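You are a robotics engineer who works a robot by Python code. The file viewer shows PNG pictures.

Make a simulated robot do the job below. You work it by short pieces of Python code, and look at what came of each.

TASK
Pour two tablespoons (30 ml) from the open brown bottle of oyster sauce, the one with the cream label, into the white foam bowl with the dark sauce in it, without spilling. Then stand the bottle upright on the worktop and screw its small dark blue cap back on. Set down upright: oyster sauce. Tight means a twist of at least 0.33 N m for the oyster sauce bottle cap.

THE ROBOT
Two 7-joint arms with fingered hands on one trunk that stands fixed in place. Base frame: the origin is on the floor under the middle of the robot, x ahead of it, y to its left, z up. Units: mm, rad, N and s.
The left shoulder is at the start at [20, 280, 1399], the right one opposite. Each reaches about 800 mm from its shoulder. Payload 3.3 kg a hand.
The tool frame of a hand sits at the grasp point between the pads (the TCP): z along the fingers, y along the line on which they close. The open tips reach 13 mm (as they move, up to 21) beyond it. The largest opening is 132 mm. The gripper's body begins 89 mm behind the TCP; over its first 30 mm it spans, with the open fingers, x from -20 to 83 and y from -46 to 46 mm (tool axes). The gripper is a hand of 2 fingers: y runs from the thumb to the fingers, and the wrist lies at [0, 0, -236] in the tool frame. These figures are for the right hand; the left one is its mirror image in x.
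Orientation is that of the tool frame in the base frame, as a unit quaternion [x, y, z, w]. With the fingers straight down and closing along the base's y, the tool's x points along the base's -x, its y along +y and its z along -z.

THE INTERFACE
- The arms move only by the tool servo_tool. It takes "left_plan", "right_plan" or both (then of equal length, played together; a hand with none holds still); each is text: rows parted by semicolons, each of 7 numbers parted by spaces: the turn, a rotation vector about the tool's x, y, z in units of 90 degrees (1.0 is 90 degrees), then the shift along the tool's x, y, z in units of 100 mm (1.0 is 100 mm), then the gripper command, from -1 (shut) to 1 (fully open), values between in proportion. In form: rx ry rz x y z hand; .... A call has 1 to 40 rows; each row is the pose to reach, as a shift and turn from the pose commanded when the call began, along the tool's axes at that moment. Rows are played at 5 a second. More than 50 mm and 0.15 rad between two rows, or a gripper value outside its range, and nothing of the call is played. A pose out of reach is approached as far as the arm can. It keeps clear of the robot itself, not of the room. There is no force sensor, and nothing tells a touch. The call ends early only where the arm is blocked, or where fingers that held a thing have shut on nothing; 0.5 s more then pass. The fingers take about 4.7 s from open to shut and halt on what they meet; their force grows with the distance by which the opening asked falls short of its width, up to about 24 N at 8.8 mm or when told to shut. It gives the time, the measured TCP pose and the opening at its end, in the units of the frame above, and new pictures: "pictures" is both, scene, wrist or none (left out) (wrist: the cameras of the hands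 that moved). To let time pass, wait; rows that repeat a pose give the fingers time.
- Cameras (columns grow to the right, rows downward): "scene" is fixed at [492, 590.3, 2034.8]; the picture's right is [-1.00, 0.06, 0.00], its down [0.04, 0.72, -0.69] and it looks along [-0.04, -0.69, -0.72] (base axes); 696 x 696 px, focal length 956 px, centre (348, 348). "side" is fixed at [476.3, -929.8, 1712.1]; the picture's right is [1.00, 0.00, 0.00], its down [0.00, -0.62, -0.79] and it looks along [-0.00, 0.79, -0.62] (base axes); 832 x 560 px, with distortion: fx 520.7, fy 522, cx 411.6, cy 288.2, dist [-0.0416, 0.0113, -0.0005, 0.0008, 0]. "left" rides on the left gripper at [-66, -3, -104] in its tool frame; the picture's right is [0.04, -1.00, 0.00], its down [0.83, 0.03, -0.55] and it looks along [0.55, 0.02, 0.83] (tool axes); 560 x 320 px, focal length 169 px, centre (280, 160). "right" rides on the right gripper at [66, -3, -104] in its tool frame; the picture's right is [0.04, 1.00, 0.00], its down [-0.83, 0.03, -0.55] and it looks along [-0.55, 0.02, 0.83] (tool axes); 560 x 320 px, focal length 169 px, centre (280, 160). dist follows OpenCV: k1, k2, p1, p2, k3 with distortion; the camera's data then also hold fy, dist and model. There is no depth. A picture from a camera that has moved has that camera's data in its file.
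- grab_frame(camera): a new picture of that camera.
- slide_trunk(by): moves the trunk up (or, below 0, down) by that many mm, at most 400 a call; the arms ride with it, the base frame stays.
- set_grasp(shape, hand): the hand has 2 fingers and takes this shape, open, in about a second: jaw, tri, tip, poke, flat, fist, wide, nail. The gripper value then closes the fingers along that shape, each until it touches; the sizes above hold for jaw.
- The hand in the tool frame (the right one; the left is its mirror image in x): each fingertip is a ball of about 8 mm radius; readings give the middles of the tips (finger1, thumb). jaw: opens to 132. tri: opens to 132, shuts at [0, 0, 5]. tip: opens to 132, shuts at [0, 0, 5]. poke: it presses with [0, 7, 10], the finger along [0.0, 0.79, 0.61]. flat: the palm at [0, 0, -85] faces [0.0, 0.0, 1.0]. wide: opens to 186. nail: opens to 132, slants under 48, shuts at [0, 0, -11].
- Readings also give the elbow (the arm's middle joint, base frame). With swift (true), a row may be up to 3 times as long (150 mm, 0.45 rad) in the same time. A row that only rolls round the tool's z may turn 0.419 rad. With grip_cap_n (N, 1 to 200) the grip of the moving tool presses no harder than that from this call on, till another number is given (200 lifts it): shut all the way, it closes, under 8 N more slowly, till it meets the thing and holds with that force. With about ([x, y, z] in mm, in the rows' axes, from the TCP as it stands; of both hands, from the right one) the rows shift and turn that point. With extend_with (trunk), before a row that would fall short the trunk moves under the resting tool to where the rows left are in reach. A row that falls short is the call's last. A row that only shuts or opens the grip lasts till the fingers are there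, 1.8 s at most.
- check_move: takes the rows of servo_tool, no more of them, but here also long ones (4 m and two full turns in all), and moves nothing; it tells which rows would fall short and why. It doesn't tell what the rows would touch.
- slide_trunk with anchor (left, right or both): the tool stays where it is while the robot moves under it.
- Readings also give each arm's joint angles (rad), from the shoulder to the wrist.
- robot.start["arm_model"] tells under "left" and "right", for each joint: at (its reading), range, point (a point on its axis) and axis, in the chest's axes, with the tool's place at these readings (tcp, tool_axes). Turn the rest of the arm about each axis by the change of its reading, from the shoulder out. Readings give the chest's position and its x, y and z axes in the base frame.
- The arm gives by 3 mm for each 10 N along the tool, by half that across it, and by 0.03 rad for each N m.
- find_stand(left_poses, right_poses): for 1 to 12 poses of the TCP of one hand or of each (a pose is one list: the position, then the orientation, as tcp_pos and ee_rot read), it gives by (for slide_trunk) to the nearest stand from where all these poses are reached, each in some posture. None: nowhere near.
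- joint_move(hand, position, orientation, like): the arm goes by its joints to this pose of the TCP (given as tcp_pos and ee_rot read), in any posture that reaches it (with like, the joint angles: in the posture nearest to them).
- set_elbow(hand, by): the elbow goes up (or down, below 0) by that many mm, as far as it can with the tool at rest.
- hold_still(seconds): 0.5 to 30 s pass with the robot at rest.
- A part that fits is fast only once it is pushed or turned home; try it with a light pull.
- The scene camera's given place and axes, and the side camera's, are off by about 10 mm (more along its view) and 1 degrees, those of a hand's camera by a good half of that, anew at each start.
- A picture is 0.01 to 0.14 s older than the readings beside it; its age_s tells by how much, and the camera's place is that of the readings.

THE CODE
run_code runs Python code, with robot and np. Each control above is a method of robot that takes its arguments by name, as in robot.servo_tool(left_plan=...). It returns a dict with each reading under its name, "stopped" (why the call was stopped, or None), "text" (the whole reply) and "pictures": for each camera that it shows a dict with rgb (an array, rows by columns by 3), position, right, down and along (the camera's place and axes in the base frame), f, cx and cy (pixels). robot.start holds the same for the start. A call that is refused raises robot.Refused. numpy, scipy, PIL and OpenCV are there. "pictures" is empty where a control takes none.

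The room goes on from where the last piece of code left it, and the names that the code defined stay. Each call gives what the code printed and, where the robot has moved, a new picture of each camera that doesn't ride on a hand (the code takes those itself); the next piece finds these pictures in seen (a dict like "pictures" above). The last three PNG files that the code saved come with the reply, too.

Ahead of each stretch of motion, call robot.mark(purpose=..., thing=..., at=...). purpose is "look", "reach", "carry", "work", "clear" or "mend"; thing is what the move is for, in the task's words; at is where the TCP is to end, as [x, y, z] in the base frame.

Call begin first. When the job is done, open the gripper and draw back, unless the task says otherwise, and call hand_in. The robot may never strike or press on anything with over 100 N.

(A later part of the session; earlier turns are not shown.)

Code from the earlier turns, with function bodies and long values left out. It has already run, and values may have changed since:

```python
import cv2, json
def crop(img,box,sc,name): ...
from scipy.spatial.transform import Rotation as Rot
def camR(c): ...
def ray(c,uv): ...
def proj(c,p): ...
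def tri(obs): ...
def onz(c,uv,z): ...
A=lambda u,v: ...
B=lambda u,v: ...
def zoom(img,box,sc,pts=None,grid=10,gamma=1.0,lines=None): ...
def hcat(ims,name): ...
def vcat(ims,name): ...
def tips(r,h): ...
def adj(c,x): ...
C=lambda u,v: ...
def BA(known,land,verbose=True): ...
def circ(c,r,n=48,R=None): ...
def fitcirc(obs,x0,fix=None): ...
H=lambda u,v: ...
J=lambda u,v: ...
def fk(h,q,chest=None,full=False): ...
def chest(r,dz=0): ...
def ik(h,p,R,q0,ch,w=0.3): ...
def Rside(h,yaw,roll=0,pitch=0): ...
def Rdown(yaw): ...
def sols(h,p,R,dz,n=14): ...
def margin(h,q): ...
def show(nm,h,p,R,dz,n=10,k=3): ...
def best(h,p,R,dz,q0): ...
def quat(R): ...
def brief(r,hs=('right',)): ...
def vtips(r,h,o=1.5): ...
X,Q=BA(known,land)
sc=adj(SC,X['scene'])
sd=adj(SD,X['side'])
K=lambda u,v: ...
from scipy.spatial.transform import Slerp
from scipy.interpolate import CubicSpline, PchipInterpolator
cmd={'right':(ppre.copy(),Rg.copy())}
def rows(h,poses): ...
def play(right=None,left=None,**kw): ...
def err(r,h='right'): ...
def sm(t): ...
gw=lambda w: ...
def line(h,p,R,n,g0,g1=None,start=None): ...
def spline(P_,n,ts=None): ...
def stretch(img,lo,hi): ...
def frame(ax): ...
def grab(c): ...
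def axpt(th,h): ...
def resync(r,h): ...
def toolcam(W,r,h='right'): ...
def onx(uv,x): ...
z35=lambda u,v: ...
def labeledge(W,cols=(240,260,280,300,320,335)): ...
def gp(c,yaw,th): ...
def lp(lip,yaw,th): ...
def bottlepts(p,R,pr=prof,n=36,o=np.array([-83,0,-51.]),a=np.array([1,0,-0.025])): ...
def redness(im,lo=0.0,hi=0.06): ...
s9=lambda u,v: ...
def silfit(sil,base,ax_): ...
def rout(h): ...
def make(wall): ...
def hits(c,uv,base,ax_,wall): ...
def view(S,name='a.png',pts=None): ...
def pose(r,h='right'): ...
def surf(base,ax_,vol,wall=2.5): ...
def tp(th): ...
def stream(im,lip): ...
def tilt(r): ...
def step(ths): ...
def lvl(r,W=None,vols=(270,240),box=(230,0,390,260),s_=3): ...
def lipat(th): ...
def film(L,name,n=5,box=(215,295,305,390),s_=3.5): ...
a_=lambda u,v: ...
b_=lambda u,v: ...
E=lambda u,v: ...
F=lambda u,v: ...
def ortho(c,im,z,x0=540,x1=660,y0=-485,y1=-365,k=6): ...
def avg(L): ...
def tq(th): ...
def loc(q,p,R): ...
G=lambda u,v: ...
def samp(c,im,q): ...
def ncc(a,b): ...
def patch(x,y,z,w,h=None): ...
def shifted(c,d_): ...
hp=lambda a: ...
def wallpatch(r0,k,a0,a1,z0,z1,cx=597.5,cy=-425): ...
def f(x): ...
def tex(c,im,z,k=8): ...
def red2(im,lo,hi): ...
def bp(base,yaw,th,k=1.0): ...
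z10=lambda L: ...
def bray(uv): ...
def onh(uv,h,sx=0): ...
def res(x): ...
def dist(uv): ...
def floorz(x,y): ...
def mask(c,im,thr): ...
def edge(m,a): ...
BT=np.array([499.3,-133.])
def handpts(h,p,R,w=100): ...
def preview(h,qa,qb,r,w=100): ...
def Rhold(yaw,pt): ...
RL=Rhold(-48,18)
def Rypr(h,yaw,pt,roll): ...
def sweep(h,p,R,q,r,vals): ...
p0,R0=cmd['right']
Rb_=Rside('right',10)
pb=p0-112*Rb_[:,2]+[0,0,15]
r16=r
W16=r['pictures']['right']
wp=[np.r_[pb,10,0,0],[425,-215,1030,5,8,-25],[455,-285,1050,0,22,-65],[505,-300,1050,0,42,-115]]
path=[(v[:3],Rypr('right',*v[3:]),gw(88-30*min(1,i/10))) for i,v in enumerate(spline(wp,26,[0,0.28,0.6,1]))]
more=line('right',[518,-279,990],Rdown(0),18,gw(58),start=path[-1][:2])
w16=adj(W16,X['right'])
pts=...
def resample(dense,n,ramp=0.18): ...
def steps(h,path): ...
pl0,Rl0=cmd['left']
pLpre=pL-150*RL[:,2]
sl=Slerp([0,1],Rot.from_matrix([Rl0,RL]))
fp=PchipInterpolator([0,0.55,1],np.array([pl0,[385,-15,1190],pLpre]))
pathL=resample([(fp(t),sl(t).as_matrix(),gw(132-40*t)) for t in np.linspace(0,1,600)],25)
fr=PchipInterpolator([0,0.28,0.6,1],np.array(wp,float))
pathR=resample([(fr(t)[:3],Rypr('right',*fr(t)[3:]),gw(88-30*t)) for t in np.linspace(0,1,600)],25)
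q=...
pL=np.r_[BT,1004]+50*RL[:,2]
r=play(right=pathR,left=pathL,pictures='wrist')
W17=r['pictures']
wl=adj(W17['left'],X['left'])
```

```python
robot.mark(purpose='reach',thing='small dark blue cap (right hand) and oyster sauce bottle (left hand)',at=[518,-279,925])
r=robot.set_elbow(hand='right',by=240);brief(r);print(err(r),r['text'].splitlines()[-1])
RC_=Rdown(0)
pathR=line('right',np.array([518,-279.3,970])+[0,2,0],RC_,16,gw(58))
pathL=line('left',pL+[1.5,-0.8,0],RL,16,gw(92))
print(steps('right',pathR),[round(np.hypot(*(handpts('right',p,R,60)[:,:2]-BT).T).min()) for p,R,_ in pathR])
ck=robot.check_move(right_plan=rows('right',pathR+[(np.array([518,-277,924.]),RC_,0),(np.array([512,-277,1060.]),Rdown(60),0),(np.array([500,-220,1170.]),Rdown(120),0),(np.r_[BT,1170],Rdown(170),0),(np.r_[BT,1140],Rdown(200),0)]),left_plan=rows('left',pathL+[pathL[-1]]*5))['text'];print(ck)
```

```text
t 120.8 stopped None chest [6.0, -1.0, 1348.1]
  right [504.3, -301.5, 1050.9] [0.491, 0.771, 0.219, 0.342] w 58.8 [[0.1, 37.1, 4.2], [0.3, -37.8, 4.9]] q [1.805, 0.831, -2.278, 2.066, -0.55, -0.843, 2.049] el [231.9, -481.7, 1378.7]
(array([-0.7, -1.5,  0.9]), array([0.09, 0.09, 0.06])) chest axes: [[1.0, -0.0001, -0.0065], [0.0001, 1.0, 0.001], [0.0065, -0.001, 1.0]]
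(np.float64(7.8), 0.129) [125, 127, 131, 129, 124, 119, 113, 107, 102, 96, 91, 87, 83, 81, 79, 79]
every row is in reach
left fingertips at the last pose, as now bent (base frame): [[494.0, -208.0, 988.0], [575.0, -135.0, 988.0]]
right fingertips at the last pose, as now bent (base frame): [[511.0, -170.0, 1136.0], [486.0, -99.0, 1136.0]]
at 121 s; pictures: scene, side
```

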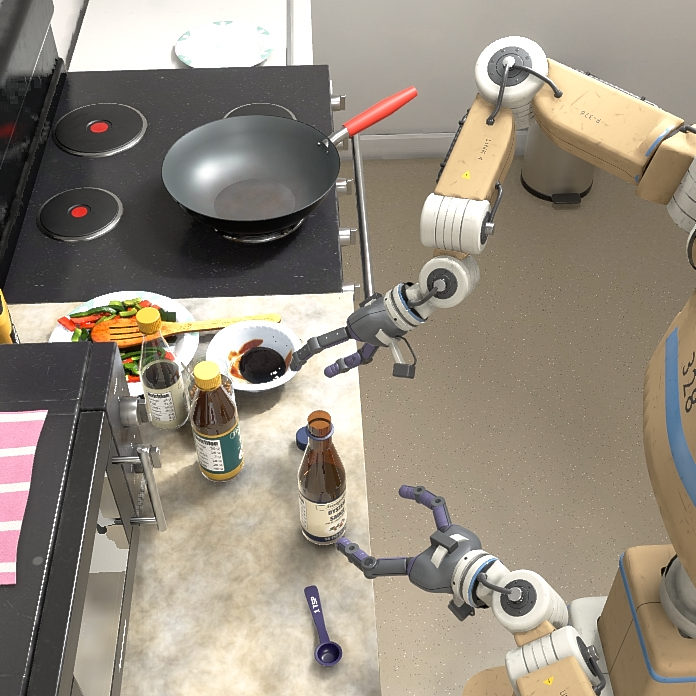

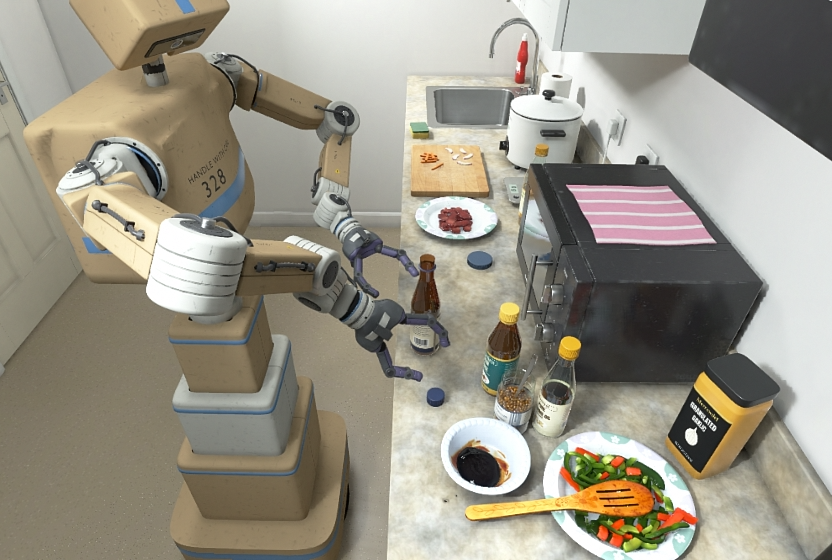

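```python
RC_=Rdown(70)
def dense(h,p,R,g0,g1=None):
    p0,R0=cmd[h];sl=Slerp([0,1],Rot.from_matrix([R0,R]));g1=g0 if g1 is None else g1
    return [(p0+(np.array(p)-p0)*t,sl(t).as_matrix(),g0+(g1-g0)*t) for t in np.linspace(0,1,600)]
pathR=resample(dense('right',np.array([518,-279.3,965])+[0,1.5,0],RC_,gw(58),gw(52)),22)
pathL=resample(dense('left',pL+[1.5,-0.8,0],RL,gw(92)),14);pathL+=[(pathL[-1][0],RL,gw(92-5.5*i)) for i in range(1,9)]
print(steps('right',pathR),min(np.linalg.norm(handpts('right',*a[:2],58)[:,None]-handpts('left',*b[:2],92)[None],axis=2).min() for a,b in zip(pathR,pathL)))
r=play(right=pathR,left=pathL,pictures='wrist');brief(r,('right','left'));print(err(r),err(r,'left'));r18=r;W18=r['pictures']
p,R=pose(r,'left');print('bottle in left tool',R.T@(np.r_[BT,1004]-p))
vcat([zoom(W18['left']['rgb'],(0,0,560,320),2.2,None,20,0.8),zoom(W18['right']['rgb'],(180,50,380,200),6,proj(adj(W18['right'],X['right']),pts[-48:]),20,0.8)],'a.png')
```

```text
(np.float64(5.0), 0.138) 20.04089204184316
t 126.9 stopped None chest [6.8, -1.8, 1348.9]
  right [518.5, -279.5, 966.8] [-0.573, 0.819, 0.003, 0.001] w 52.1 [[0.1, 33.8, 5.7], [-0.9, -34.6, 5.4]] q [1.604, 0.18, -2.292, 0.768, -1.044, 0.517, -0.503] el [313.3, -311.8, 1339.1]
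  left [531.2, -169.9, 988.9] [0.739, -0.33, 0.536, 0.241] w 46.9 [[-0.8, 31.7, 5.9], [0.0, -32.6, 3.5]] q [1.042, -0.192, -2.007, 0.799, 0.307, -0.255, -0.094] el [258.0, 202.5, 1197.0]
(array([ 0.5, -1.7,  1.8]), array([ 0.35,  0.1 , -0.04])) (array([-1.4, -0.8,  0.4]), array([-0.07,  0.12, -0.23]))
bottle in left tool [ -0.74  -0.75 -51.05]
at 127 s; pictures: scene, side, a.png
```

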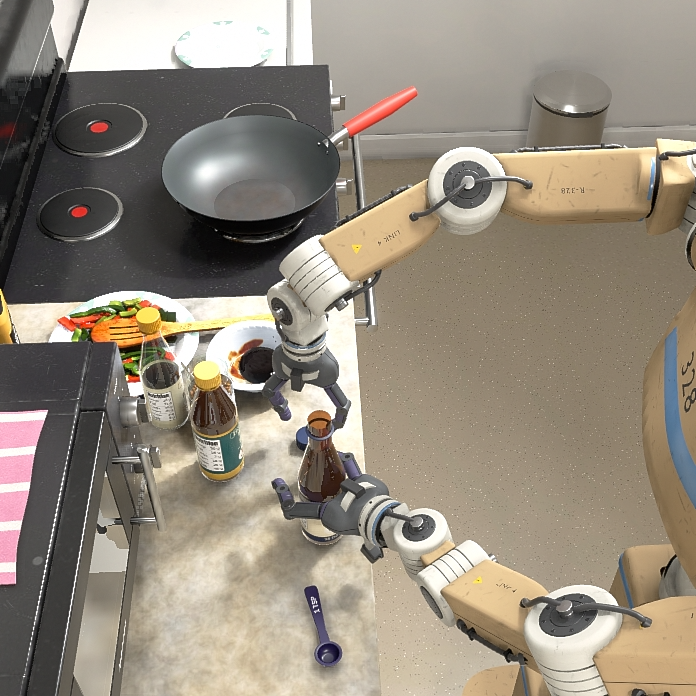

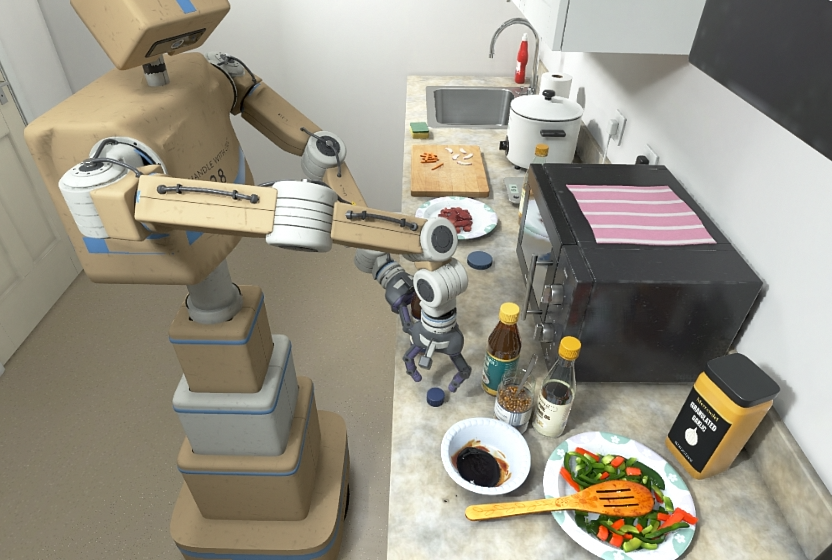

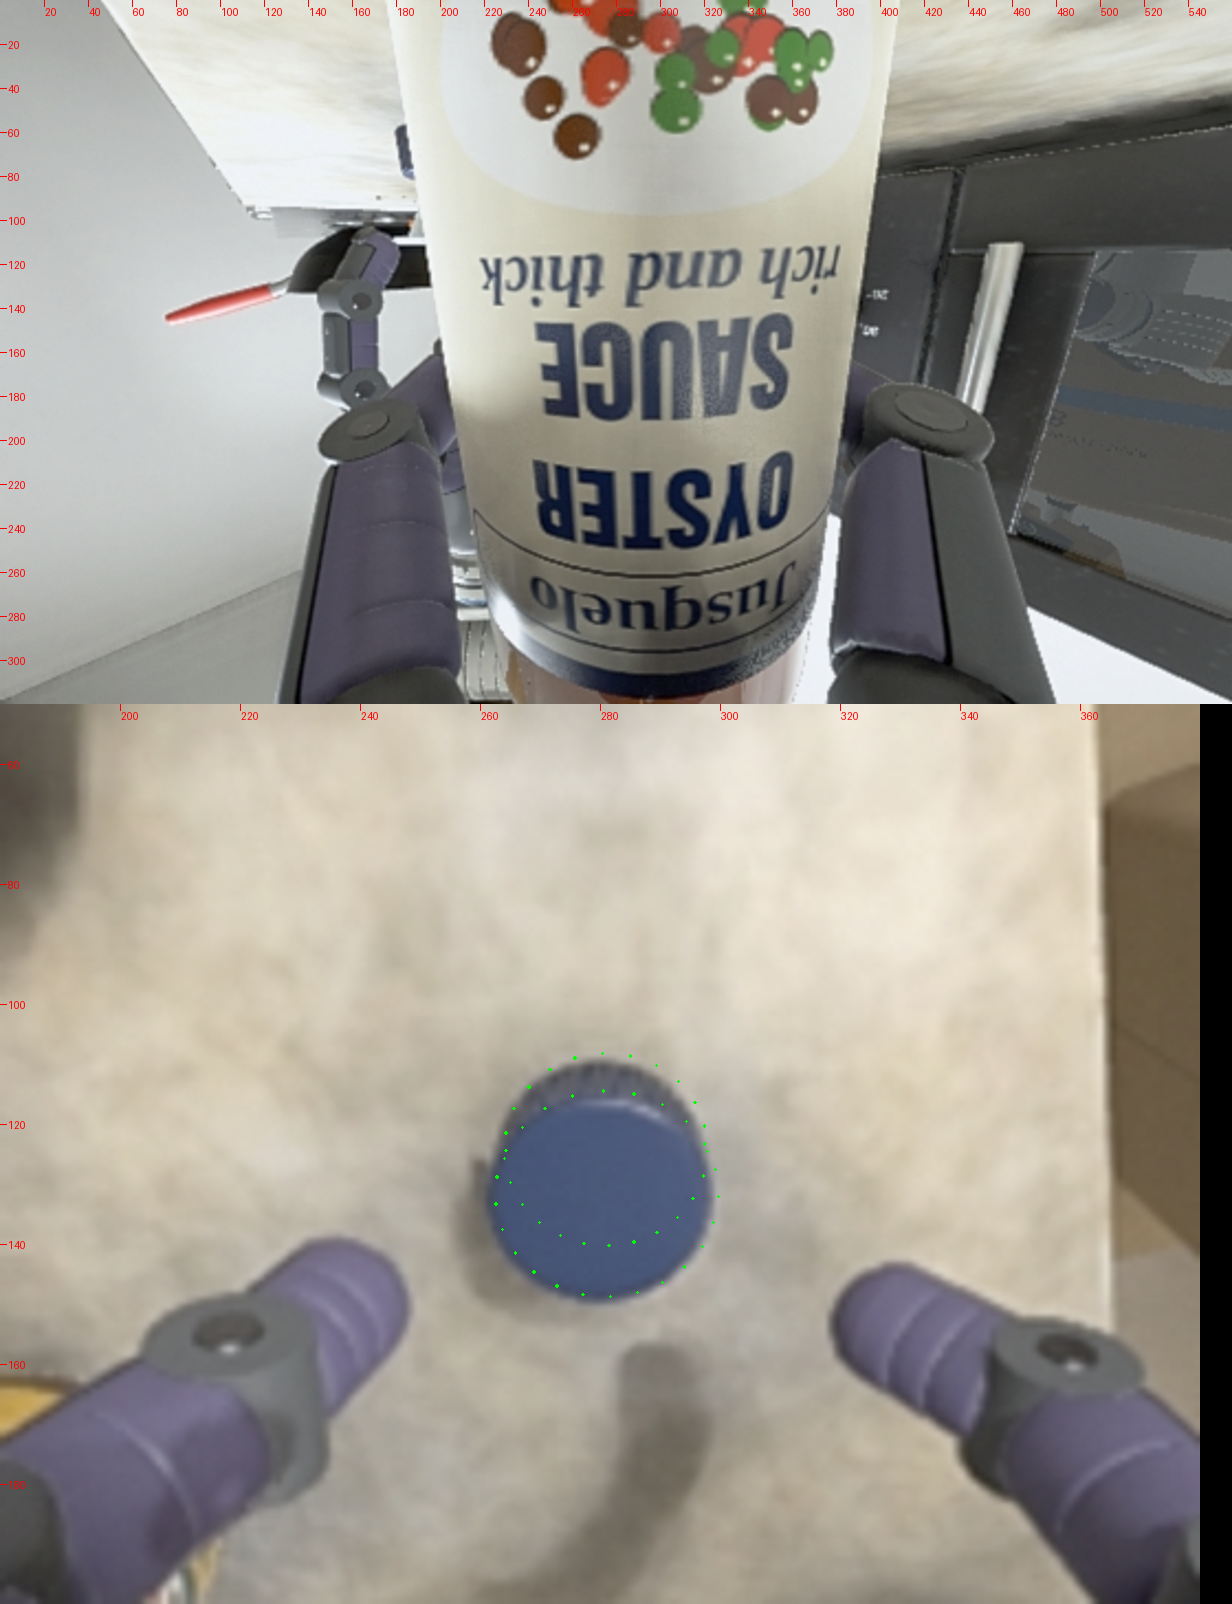

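```python
tc=toolcam(W18['right'],r18);print(proj(tc,r18['right_fingertips']))
e_=err(r18)[0]
pc=np.array([519,-278.8,925.3])-e_
pl,Rl=cmd['left']
pathR=line('right',pc,RC_,6,gw(52),gw(46));pathL=[(pl,Rl,max(-1,gw(48-8*i))) for i in range(1,7)]
r=play(right=pathR,left=pathL,pictures='wrist');brief(r,('right','left'));print(err(r),err(r,'left'))
Wa=r['pictures']['right']
ok=np.linalg.norm(np.array(r['right_tcp_pos'])-[519,-278.8,925.3])<2.5
if ok:
    r=play(right=[(pc,RC_,-1)]*3,left=[(pl,Rl,-1)]*3,pictures='wrist');brief(r,('right','left'));print(err(r),err(r,'left'))
r19=r;W19={c:grab(c) for c in('left','right')}
vcat([zoom(W19['left']['rgb'],(0,0,560,320),2,None,20,0.8),hcat([zoom(W['rgb'],(210,100,350,210),5,None,20,0.8) for W in(Wa,W19['right'])],None)],'a.png')
```

```text
[[325.27 153.12]
 [234.7  150.3 ]]
t 129.1 stopped None chest [6.5, -1.5, 1348.9]
  right [518.5, -278.5, 924.6] [-0.574, 0.819, 0.003, 0.001] w 45.7 [[0.1, 30.5, 6.3], [-0.6, -32.1, 5.2]] q [1.482, 0.105, -2.37, 0.593, -0.958, 0.581, -0.508] el [309.2, -288.8, 1302.5]
  left [531.0, -170.1, 990.0] [0.738, -0.33, 0.537, 0.241] w 12.8 [[0.0, 8.9, 6.8], [-0.2, -19.8, 5.3]] q [1.04, -0.194, -2.007, 0.796, 0.307, -0.253, -0.094] el [254.5, 200.9, 1199.3]
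(array([ 0. , -1.4,  1.1]), array([0.35, 0.1 , 0.05])) (array([-1.6, -1. ,  1.5]), array([-0.14, -0.02, -0.24]))
t 131.1 stopped None chest [6.5, -1.9, 1348.8]
  right [516.7, -278.2, 923.5] [-0.574, 0.819, 0.003, 0.0] w 30.6 [[0.4, 22.2, 4.0], [0.6, -22.0, 3.6]] q [1.484, 0.106, -2.365, 0.6, -0.96, 0.571, -0.506] el [311.4, -291.7, 1303.8]
  left [531.5, -169.9, 990.0] [0.739, -0.329, 0.537, 0.24] w 10.8 [[-0.3, 2.3, 2.4], [-0.2, -12.5, 2.3]] q [1.042, -0.194, -2.007, 0.798, 0.307, -0.257, -0.094] el [254.5, 200.9, 1199.3]
(array([-1.8, -1.1,  0. ]), array([0.28, 0.2 , 0.05])) (array([-1.1, -0.8,  1.5]), array([-0.09,  0.03, -0.05]))
at 132 s; pictures: scene, side, a.png
```

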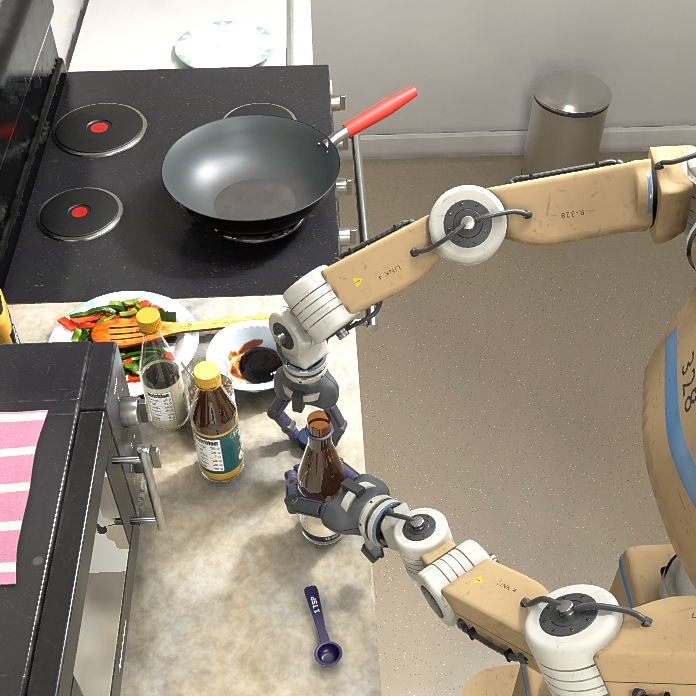

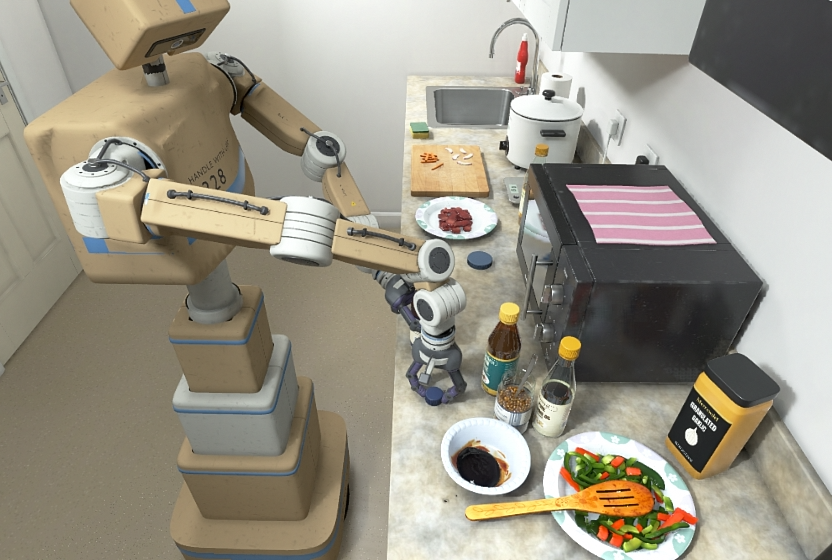

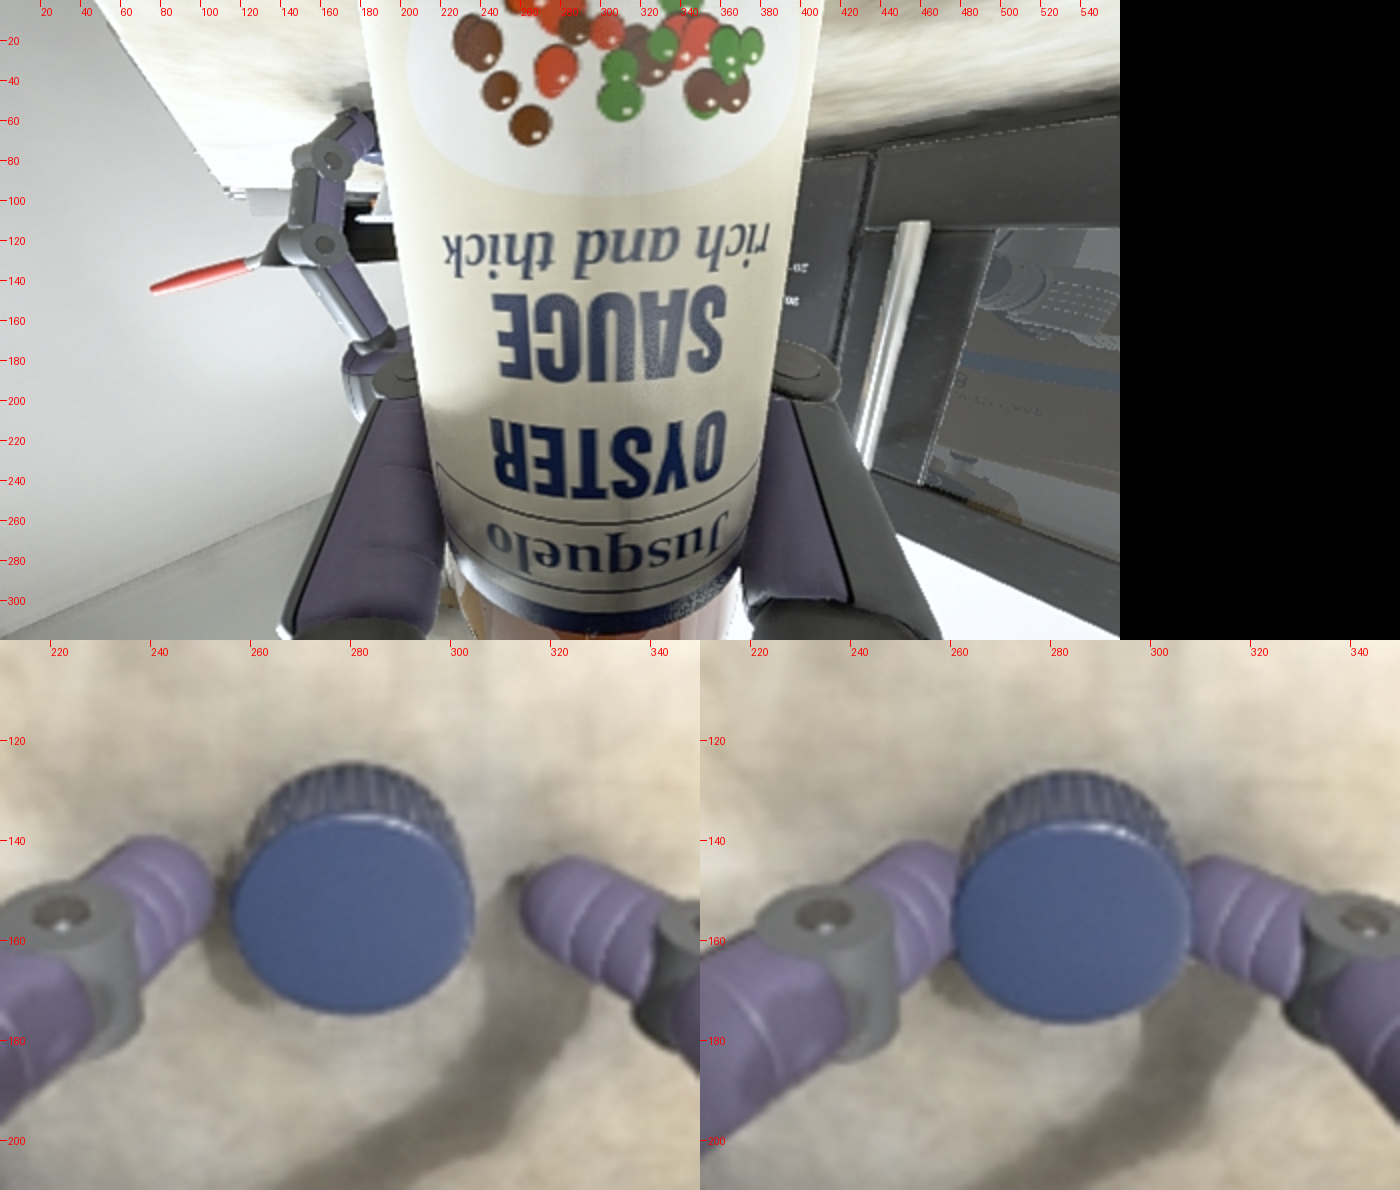

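```python
p0,R0=cmd['right']
f_=PchipInterpolator([0,0.1,0.45,0.75,1],np.array([np.r_[p0,70],np.r_[p0+[-1,0,35],72],[508,-262,1095,125],[501,-210,1172,175],[499.5,-132,1175,205]]))
pathR=resample([(f_(t)[:3],Rdown(f_(t)[3]),-1) for t in np.linspace(0,1,800)],25);print(steps('right',pathR))
print(robot.check_move(right_plan=rows('right',pathR))['text'])
robot.mark(purpose='carry',thing='small dark blue cap',at=[499.3,-133,1150])
r=play(right=pathR,pictures='wrist');brief(r,('right','left'));print(err(r),err(r,'left'));print([l for l in r['text'].splitlines() if 'allow' in l])
r20=r;S20={c:grab(c) for c in('scene','side','right')}
p,R=pose(r)
pts=np.r_[circ(np.r_[BT,1142.5],14,24),circ(np.r_[BT,1123],16.8,24),circ(p+R@[0,0,-4],17,24),circ(p+R@[0,0,13.5],17,24)]
hcat([zoom(S20['scene']['rgb'],(285,375,360,450),10,proj(sc,pts),10,0.8),zoom(S20['side']['rgb'],(395,220,460,290),10,proj(sd,pts),10,0.8)],'a.png')
hcat([zoom(S20['right']['rgb'],(225,80,345,190),7,None,10,0.7),zoom(S20['right']['rgb'],(225,80,345,190),7,proj(adj(S20['right'],X['right']),pts),10,0.7)],'b.png')
```

```text
(np.float64(21.6), 0.124)
every row is in reach
right fingertips at the last pose, as now bent (base frame): [[508.0, -154.0, 1172.0], [490.0, -114.0, 1172.0]]
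t 137.7 stopped None chest [5.3, 0.5, 1349.7]
  right [500.3, -134.2, 1175.1] [0.976, 0.216, -0.002, 0.0] w 30.5 [[0.4, 22.2, 4.0], [0.6, -22.0, 3.6]] q [2.136, -0.164, -2.494, 0.939, -1.009, 1.025, -2.442] el [272.4, -215.4, 1482.1]
  left [531.3, -169.4, 989.1] [0.739, -0.329, 0.536, 0.24] w 10.8 [[-0.3, 2.3, 2.4], [-0.2, -11.1, 1.1]] q [1.04, -0.194, -2.007, 0.796, 0.305, -0.258, -0.096] el [257.1, 199.6, 1198.6]
(array([ 0.8, -2.2,  0.1]), array([-0.05,  0.22, -0.04])) (array([-1.3, -0.3,  0.6]), array([-0.05,  0.11, -0.08]))
["right joints allow a turn about the tool's z of: [1.222, -0.698]"]
at 138 s; pictures: scene, side, a.png, b.png
```

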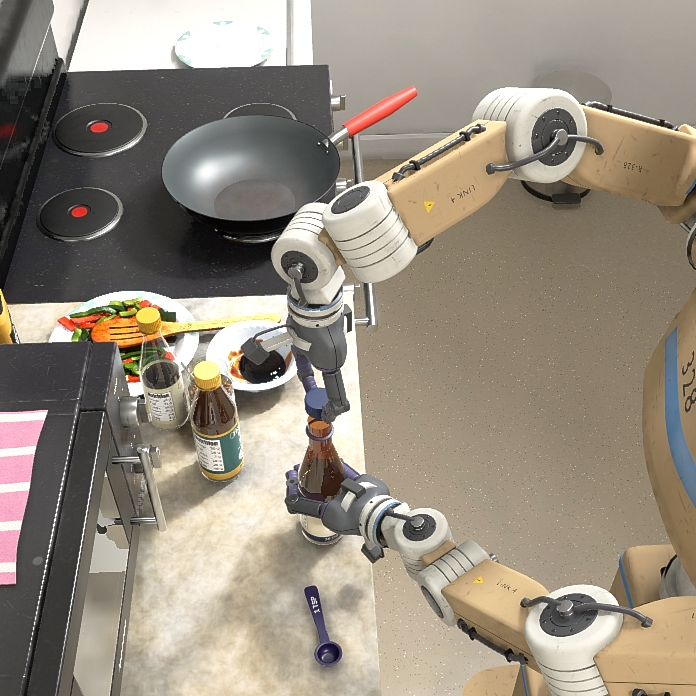

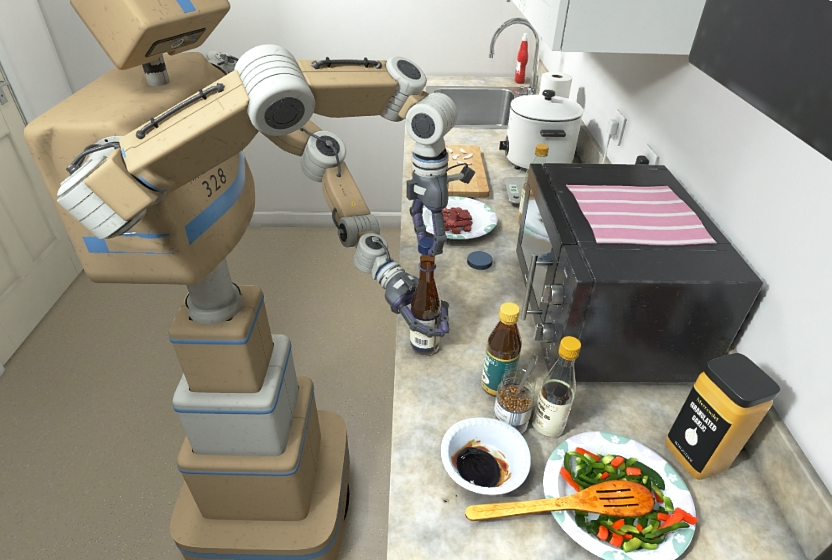

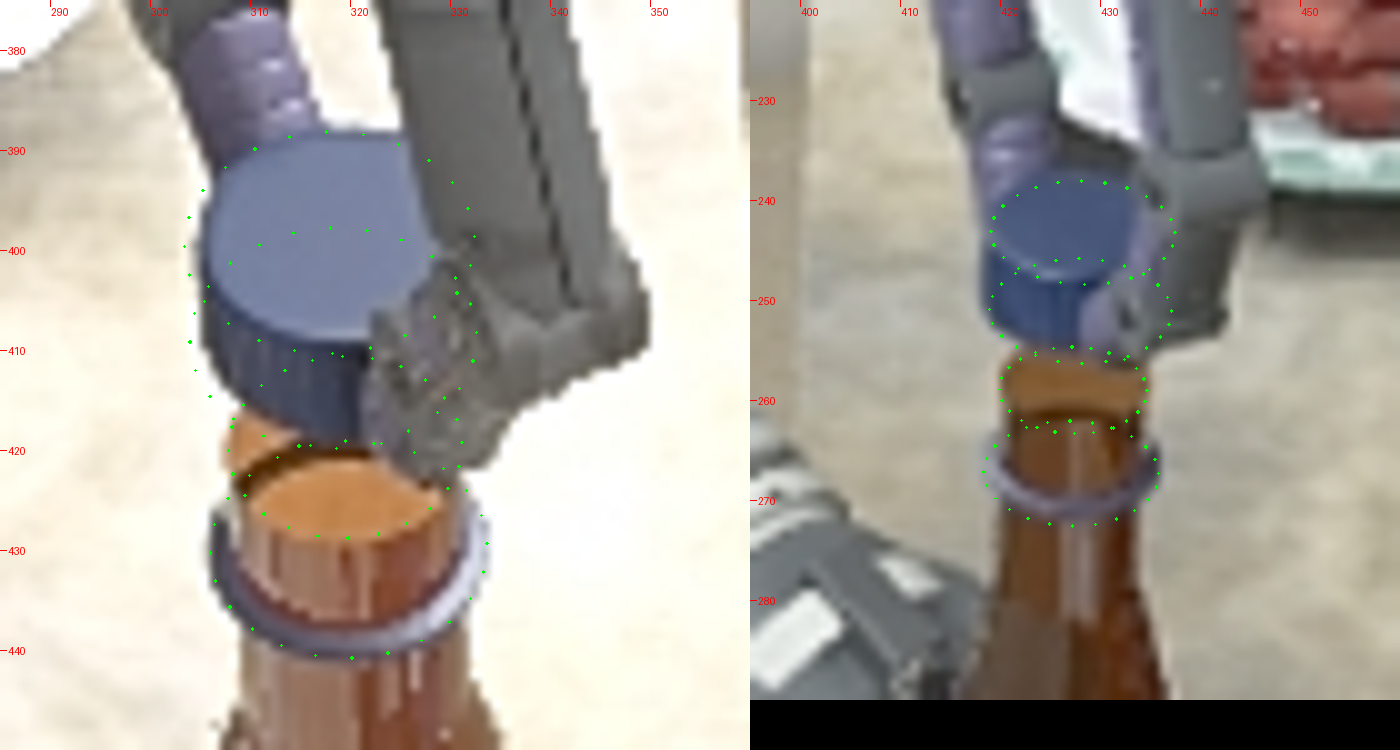

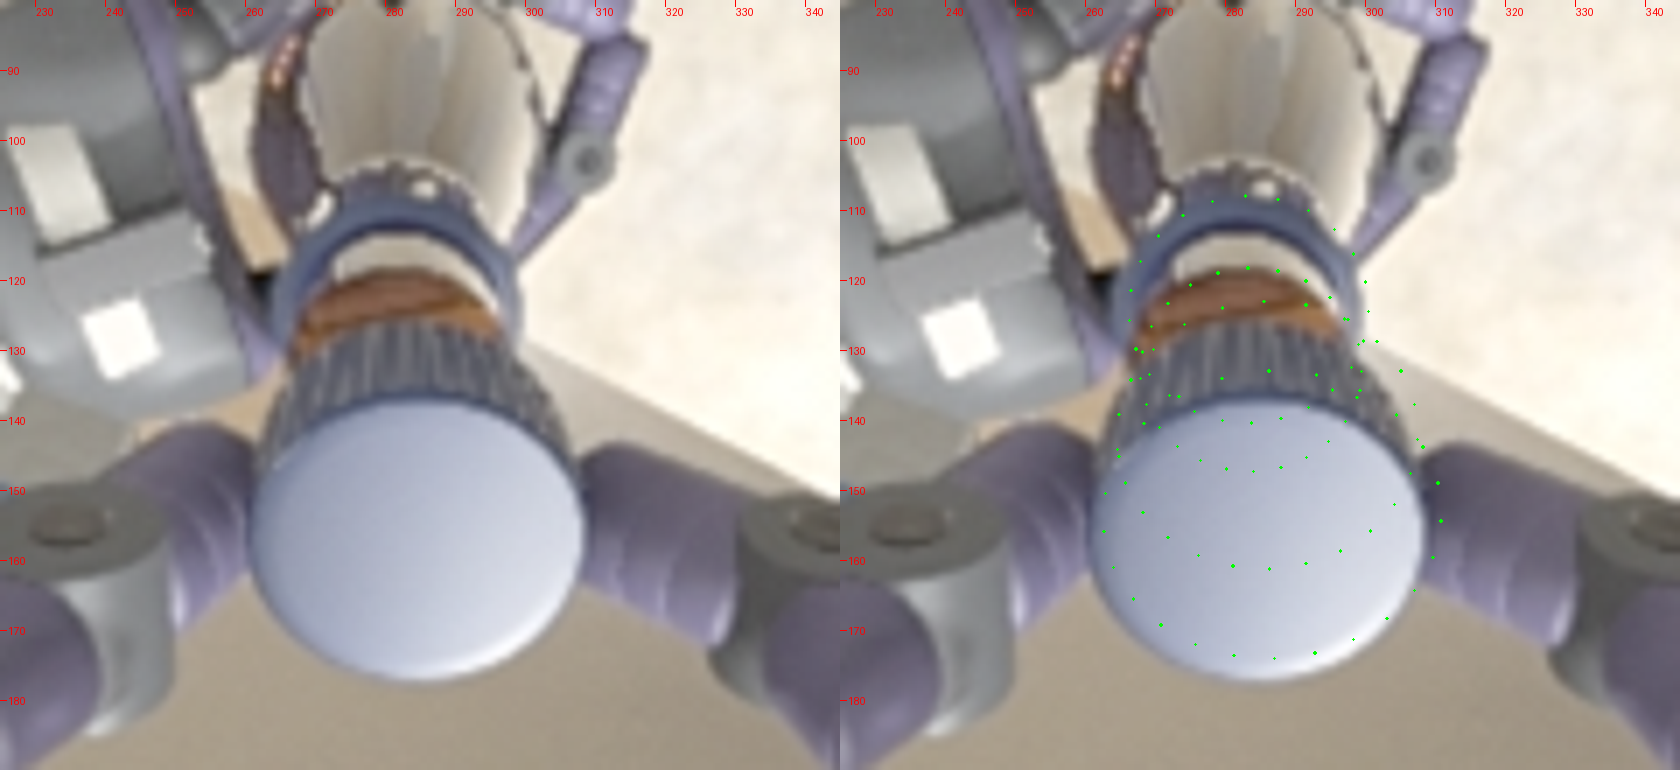

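```python
p0,R0=cmd['right']
p1=p0+[0.4,1.7,-18]
print(robot.check_move(right_plan=rows('right',[(p1-[0,0,15],Rdown(205-a),-1) for a in range(0,301,20)]))['text'])
r=play(right=line('right',p1,R0,5,-1));brief(r);print(err(r))
def capview(r,name='a.png',ov=True):
    S={c:grab(c) for c in('scene','side','right','left')};p,R=pose(r)
    pts=np.r_[circ(np.r_[BT,1123],16.8,24),circ(np.r_[BT,p[2]+5],16.8,24),circ(np.r_[BT,p[2]-12.5],16.8,24)]
    vcat([hcat([zoom(S['scene']['rgb'],(290,388,352,450),10,proj(sc,pts) if ov else None,10,0.8),zoom(S['side']['rgb'],(400,232,455,287),11,proj(sd,pts) if ov else None,10,0.8)],None),
    hcat([zoom(S['right']['rgb'],(235,100,335,190),7,None,10,0.7),zoom(S['left']['rgb'],(140,0,440,320),1.8,None,20)],None)],name);return S
S21=capview(r);r21=r
```

```text
every row is in reach
right fingertips at the last pose, as now bent (base frame): [[521.0, -134.0, 1139.0], [477.0, -130.0, 1139.0]]
t 139.5 stopped None chest [5.4, 0.5, 1349.7]
  right [499.6, -132.2, 1158.0] [0.976, 0.216, -0.002, 0.0] w 30.5 [[0.4, 22.2, 4.0], [0.6, -22.0, 3.6]] q [2.101, -0.155, -2.475, 0.953, -0.997, 0.972, -2.423] el [278.6, -219.7, 1476.5]
(array([-0.3, -1.9,  1. ]), array([-0.05,  0.22, -0.04]))
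at 141 s; pictures: scene, side, a.png
```

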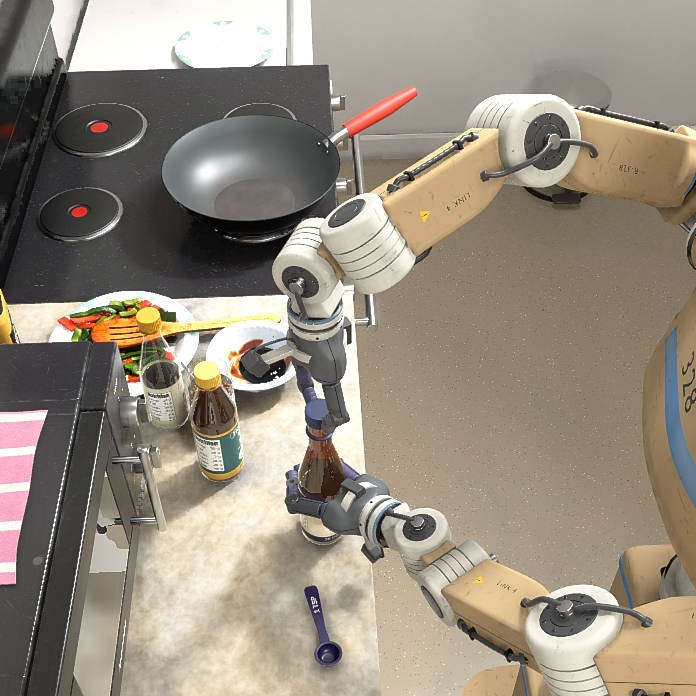

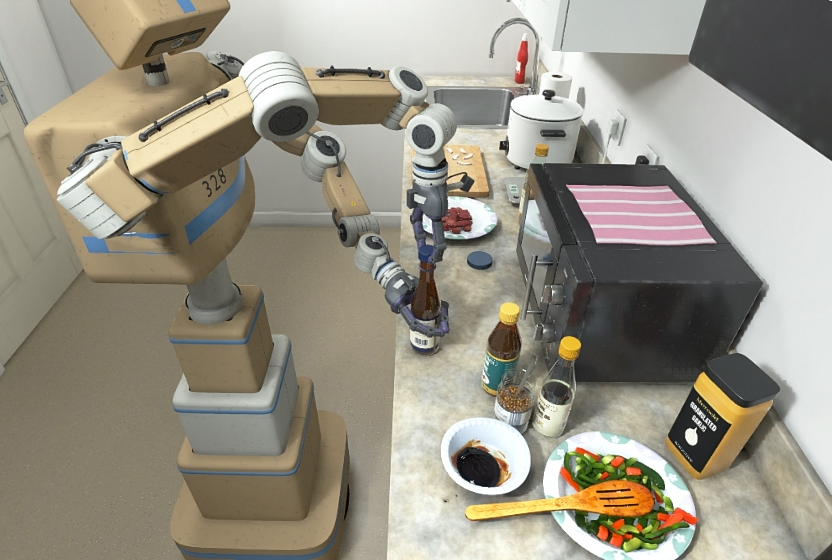

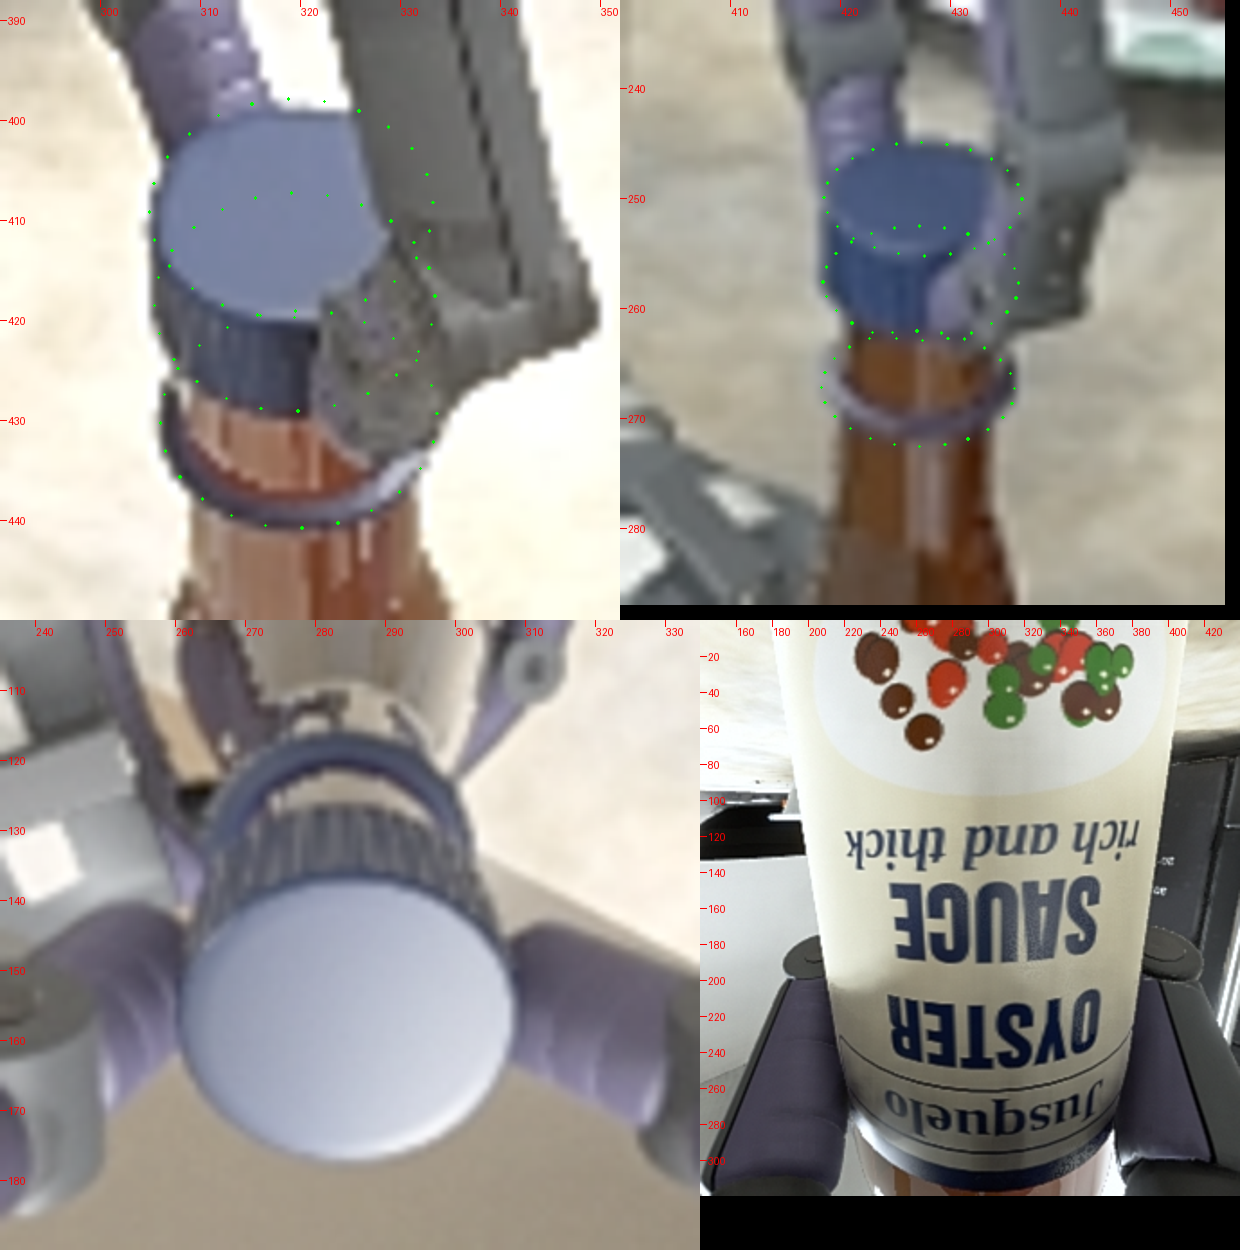

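```python
p0,R0=cmd['right']
robot.mark(purpose='carry',thing='small dark blue cap',at=[499.6,-132.3,1142])
r=play(right=line('right',p0+[0,-0.2,-17],R0,8,-1));brief(r,('right','left'));print(err(r),err(r,'left'))
S22=capview(r);r22=r
```

```text
t 142.7 stopped None chest [5.3, 0.1, 1348.6]
  right [499.4, -131.5, 1143.6] [0.976, 0.217, -0.001, -0.001] w 30.9 [[0.4, 22.2, 4.0], [0.6, -22.0, 3.6]] q [2.075, -0.141, -2.457, 0.974, -0.984, 0.925, -2.407] el [280.9, -222.8, 1468.4]
  left [531.2, -169.3, 989.1] [0.738, -0.33, 0.537, 0.241] w 10.9 [[-0.3, 2.3, 2.4], [-0.2, -9.5, -0.3]] q [1.037, -0.199, -2.007, 0.785, 0.307, -0.253, -0.096] el [257.0, 197.7, 1196.7]
(array([-0.5, -1. ,  3.6]), array([0.09, 0.14, 0.07])) (array([-1.4, -0.2,  0.6]), array([-0.14, -0.02, -0.24]))
at 143 s; pictures: scene, side, a.png
```

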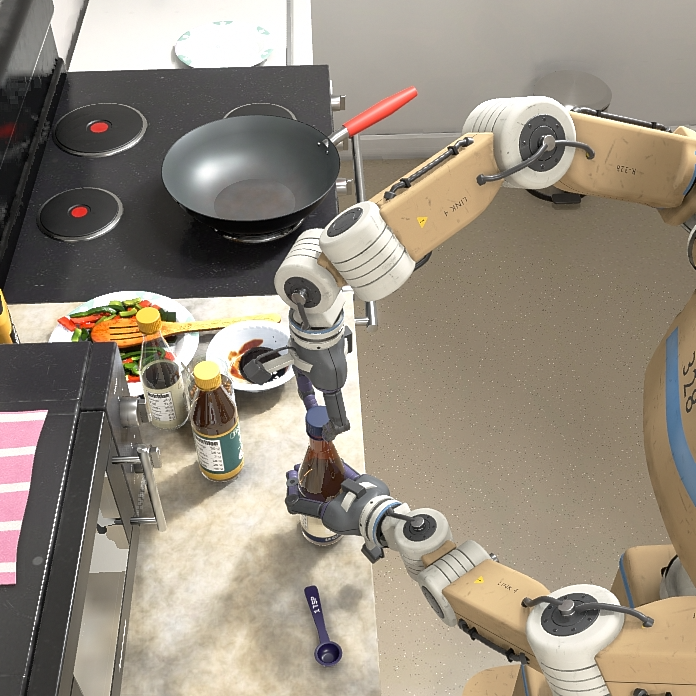

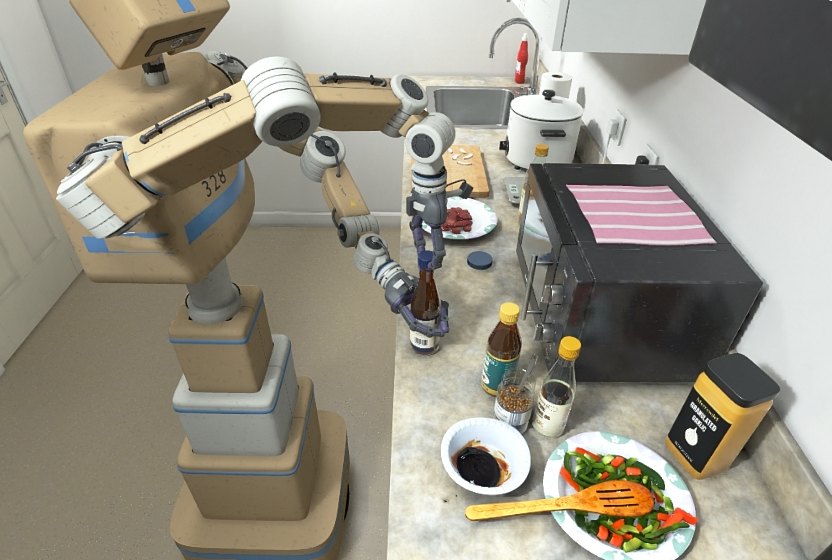

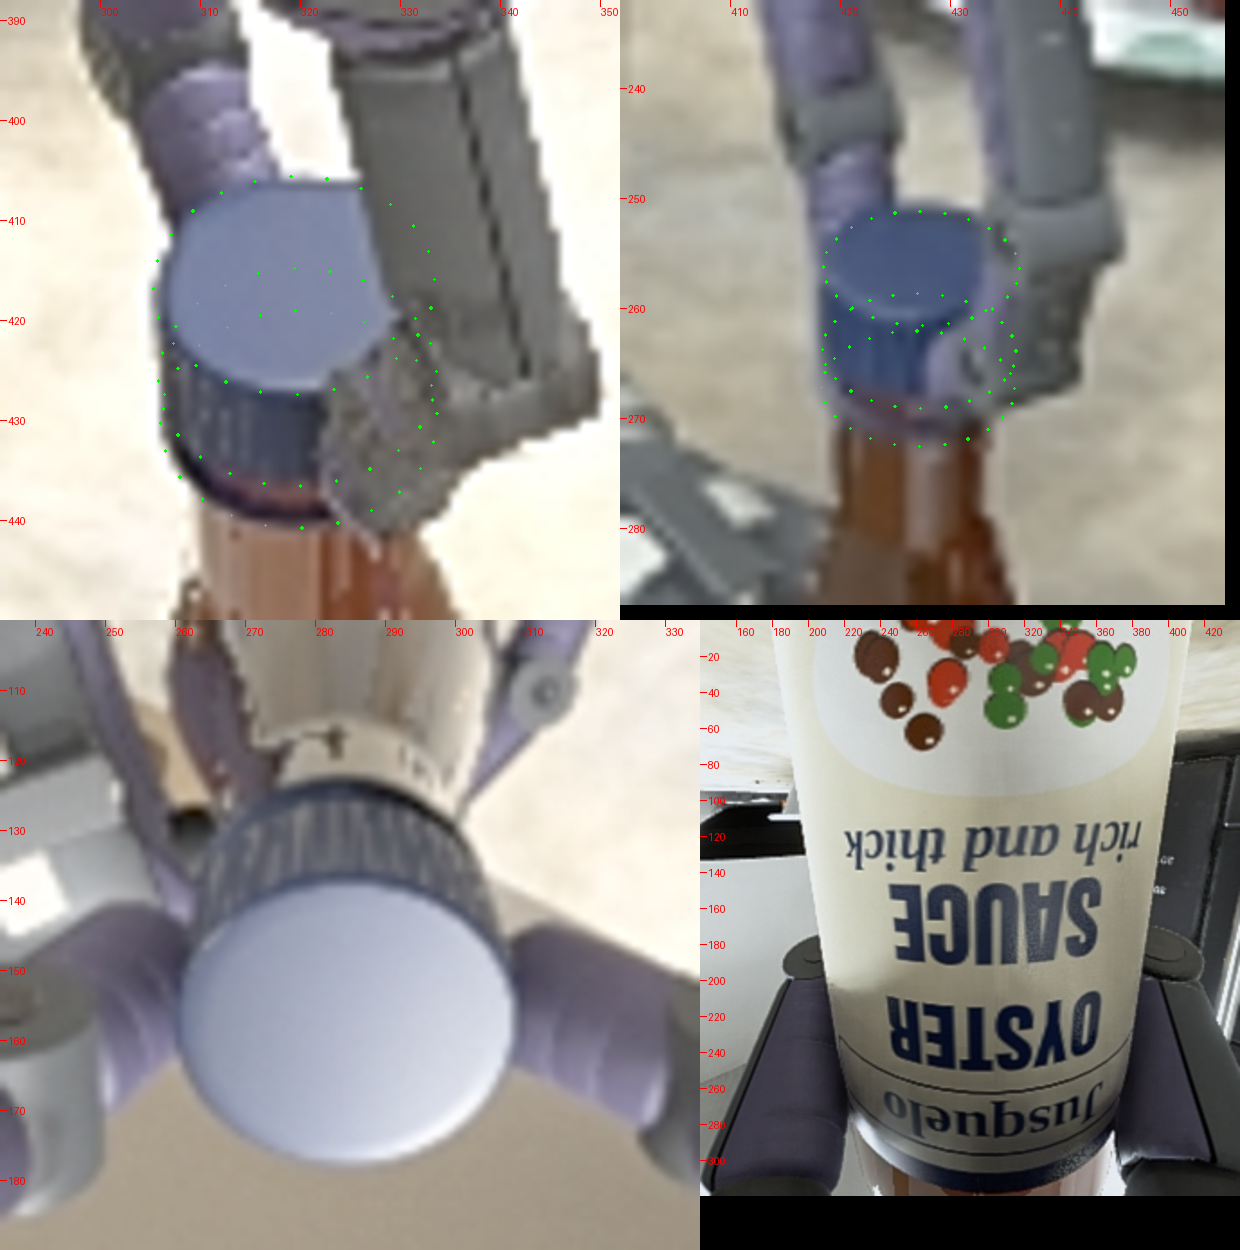

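```python
CO=np.array([-1.2,-0.3,0]);p0,R0=cmd['right'];cc=p0+R0@CO
def sp(a,g=-1,dz=None):
    R=Rdown(205-a);return (cc-R@CO-[0,0,2.6*a/360 if dz is None else dz],R,g)
Lref=S22['left']['rgb']
def labshift(im):
    a=cv2.cvtColor(Lref,cv2.COLOR_RGB2GRAY)[140:195,280:335];b=cv2.cvtColor(im,cv2.COLOR_RGB2GRAY)[120:215,205:390]
    m=cv2.matchTemplate(b,a,cv2.TM_CCOEFF_NORMED);_,v,_,l=cv2.minMaxLoc(m);return l[0]+205-280,l[1]-20,round(v,2)
def ribs(im):
    g=im[130:134,273:294].astype(float).mean((0,2));g=(g-g.mean())*np.hanning(len(g));z=(g*np.exp(-2j*np.pi*np.arange(len(g))/3.5)).sum();return round(float(np.degrees(np.angle(z)))),round(abs(z))
tl=[]
def turn(angs):
    pl,Rl=cmd['left']
    r=play(right=[sp(a) for a in angs],left=[(pl,Rl,-1)]*len(angs),pictures='wrist');tl.append((angs[-1],r))
    e=err(r);print('a %.0f'%angs[-1],r['right_tcp_pos'],e,'w',r['right_width'],'q7',r['right_joint angles'][6],'L',err(r,'left'),'label',labshift(r['pictures']['left']['rgb']),'ribs',ribs(r['pictures']['right']['rgb']));return r,e[1][2]
print(ribs(S22['right']['rgb']))
robot.mark(purpose='work',thing='screw the small dark blue cap on',at=[499.5,-132,1141])
r,lag=turn([180*sm(i/14) for i in range(1,15)]);a=180
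S23=capview(r)
```

```text
(102, 4)
a 180 [497.6, -132.7, 1141.4] (array([ 0.1, -1.7,  2.7]), array([ 0.16, -0.2 ,  0.18])) w 30.9 q7 0.518 L (array([-1.7, -0.9,  1.1]), array([ 0.13, -0.34,  0.06])) label (1, -1, 0.98) ribs (-136, 10)
at 147 s; pictures: scene, side, a.png
```

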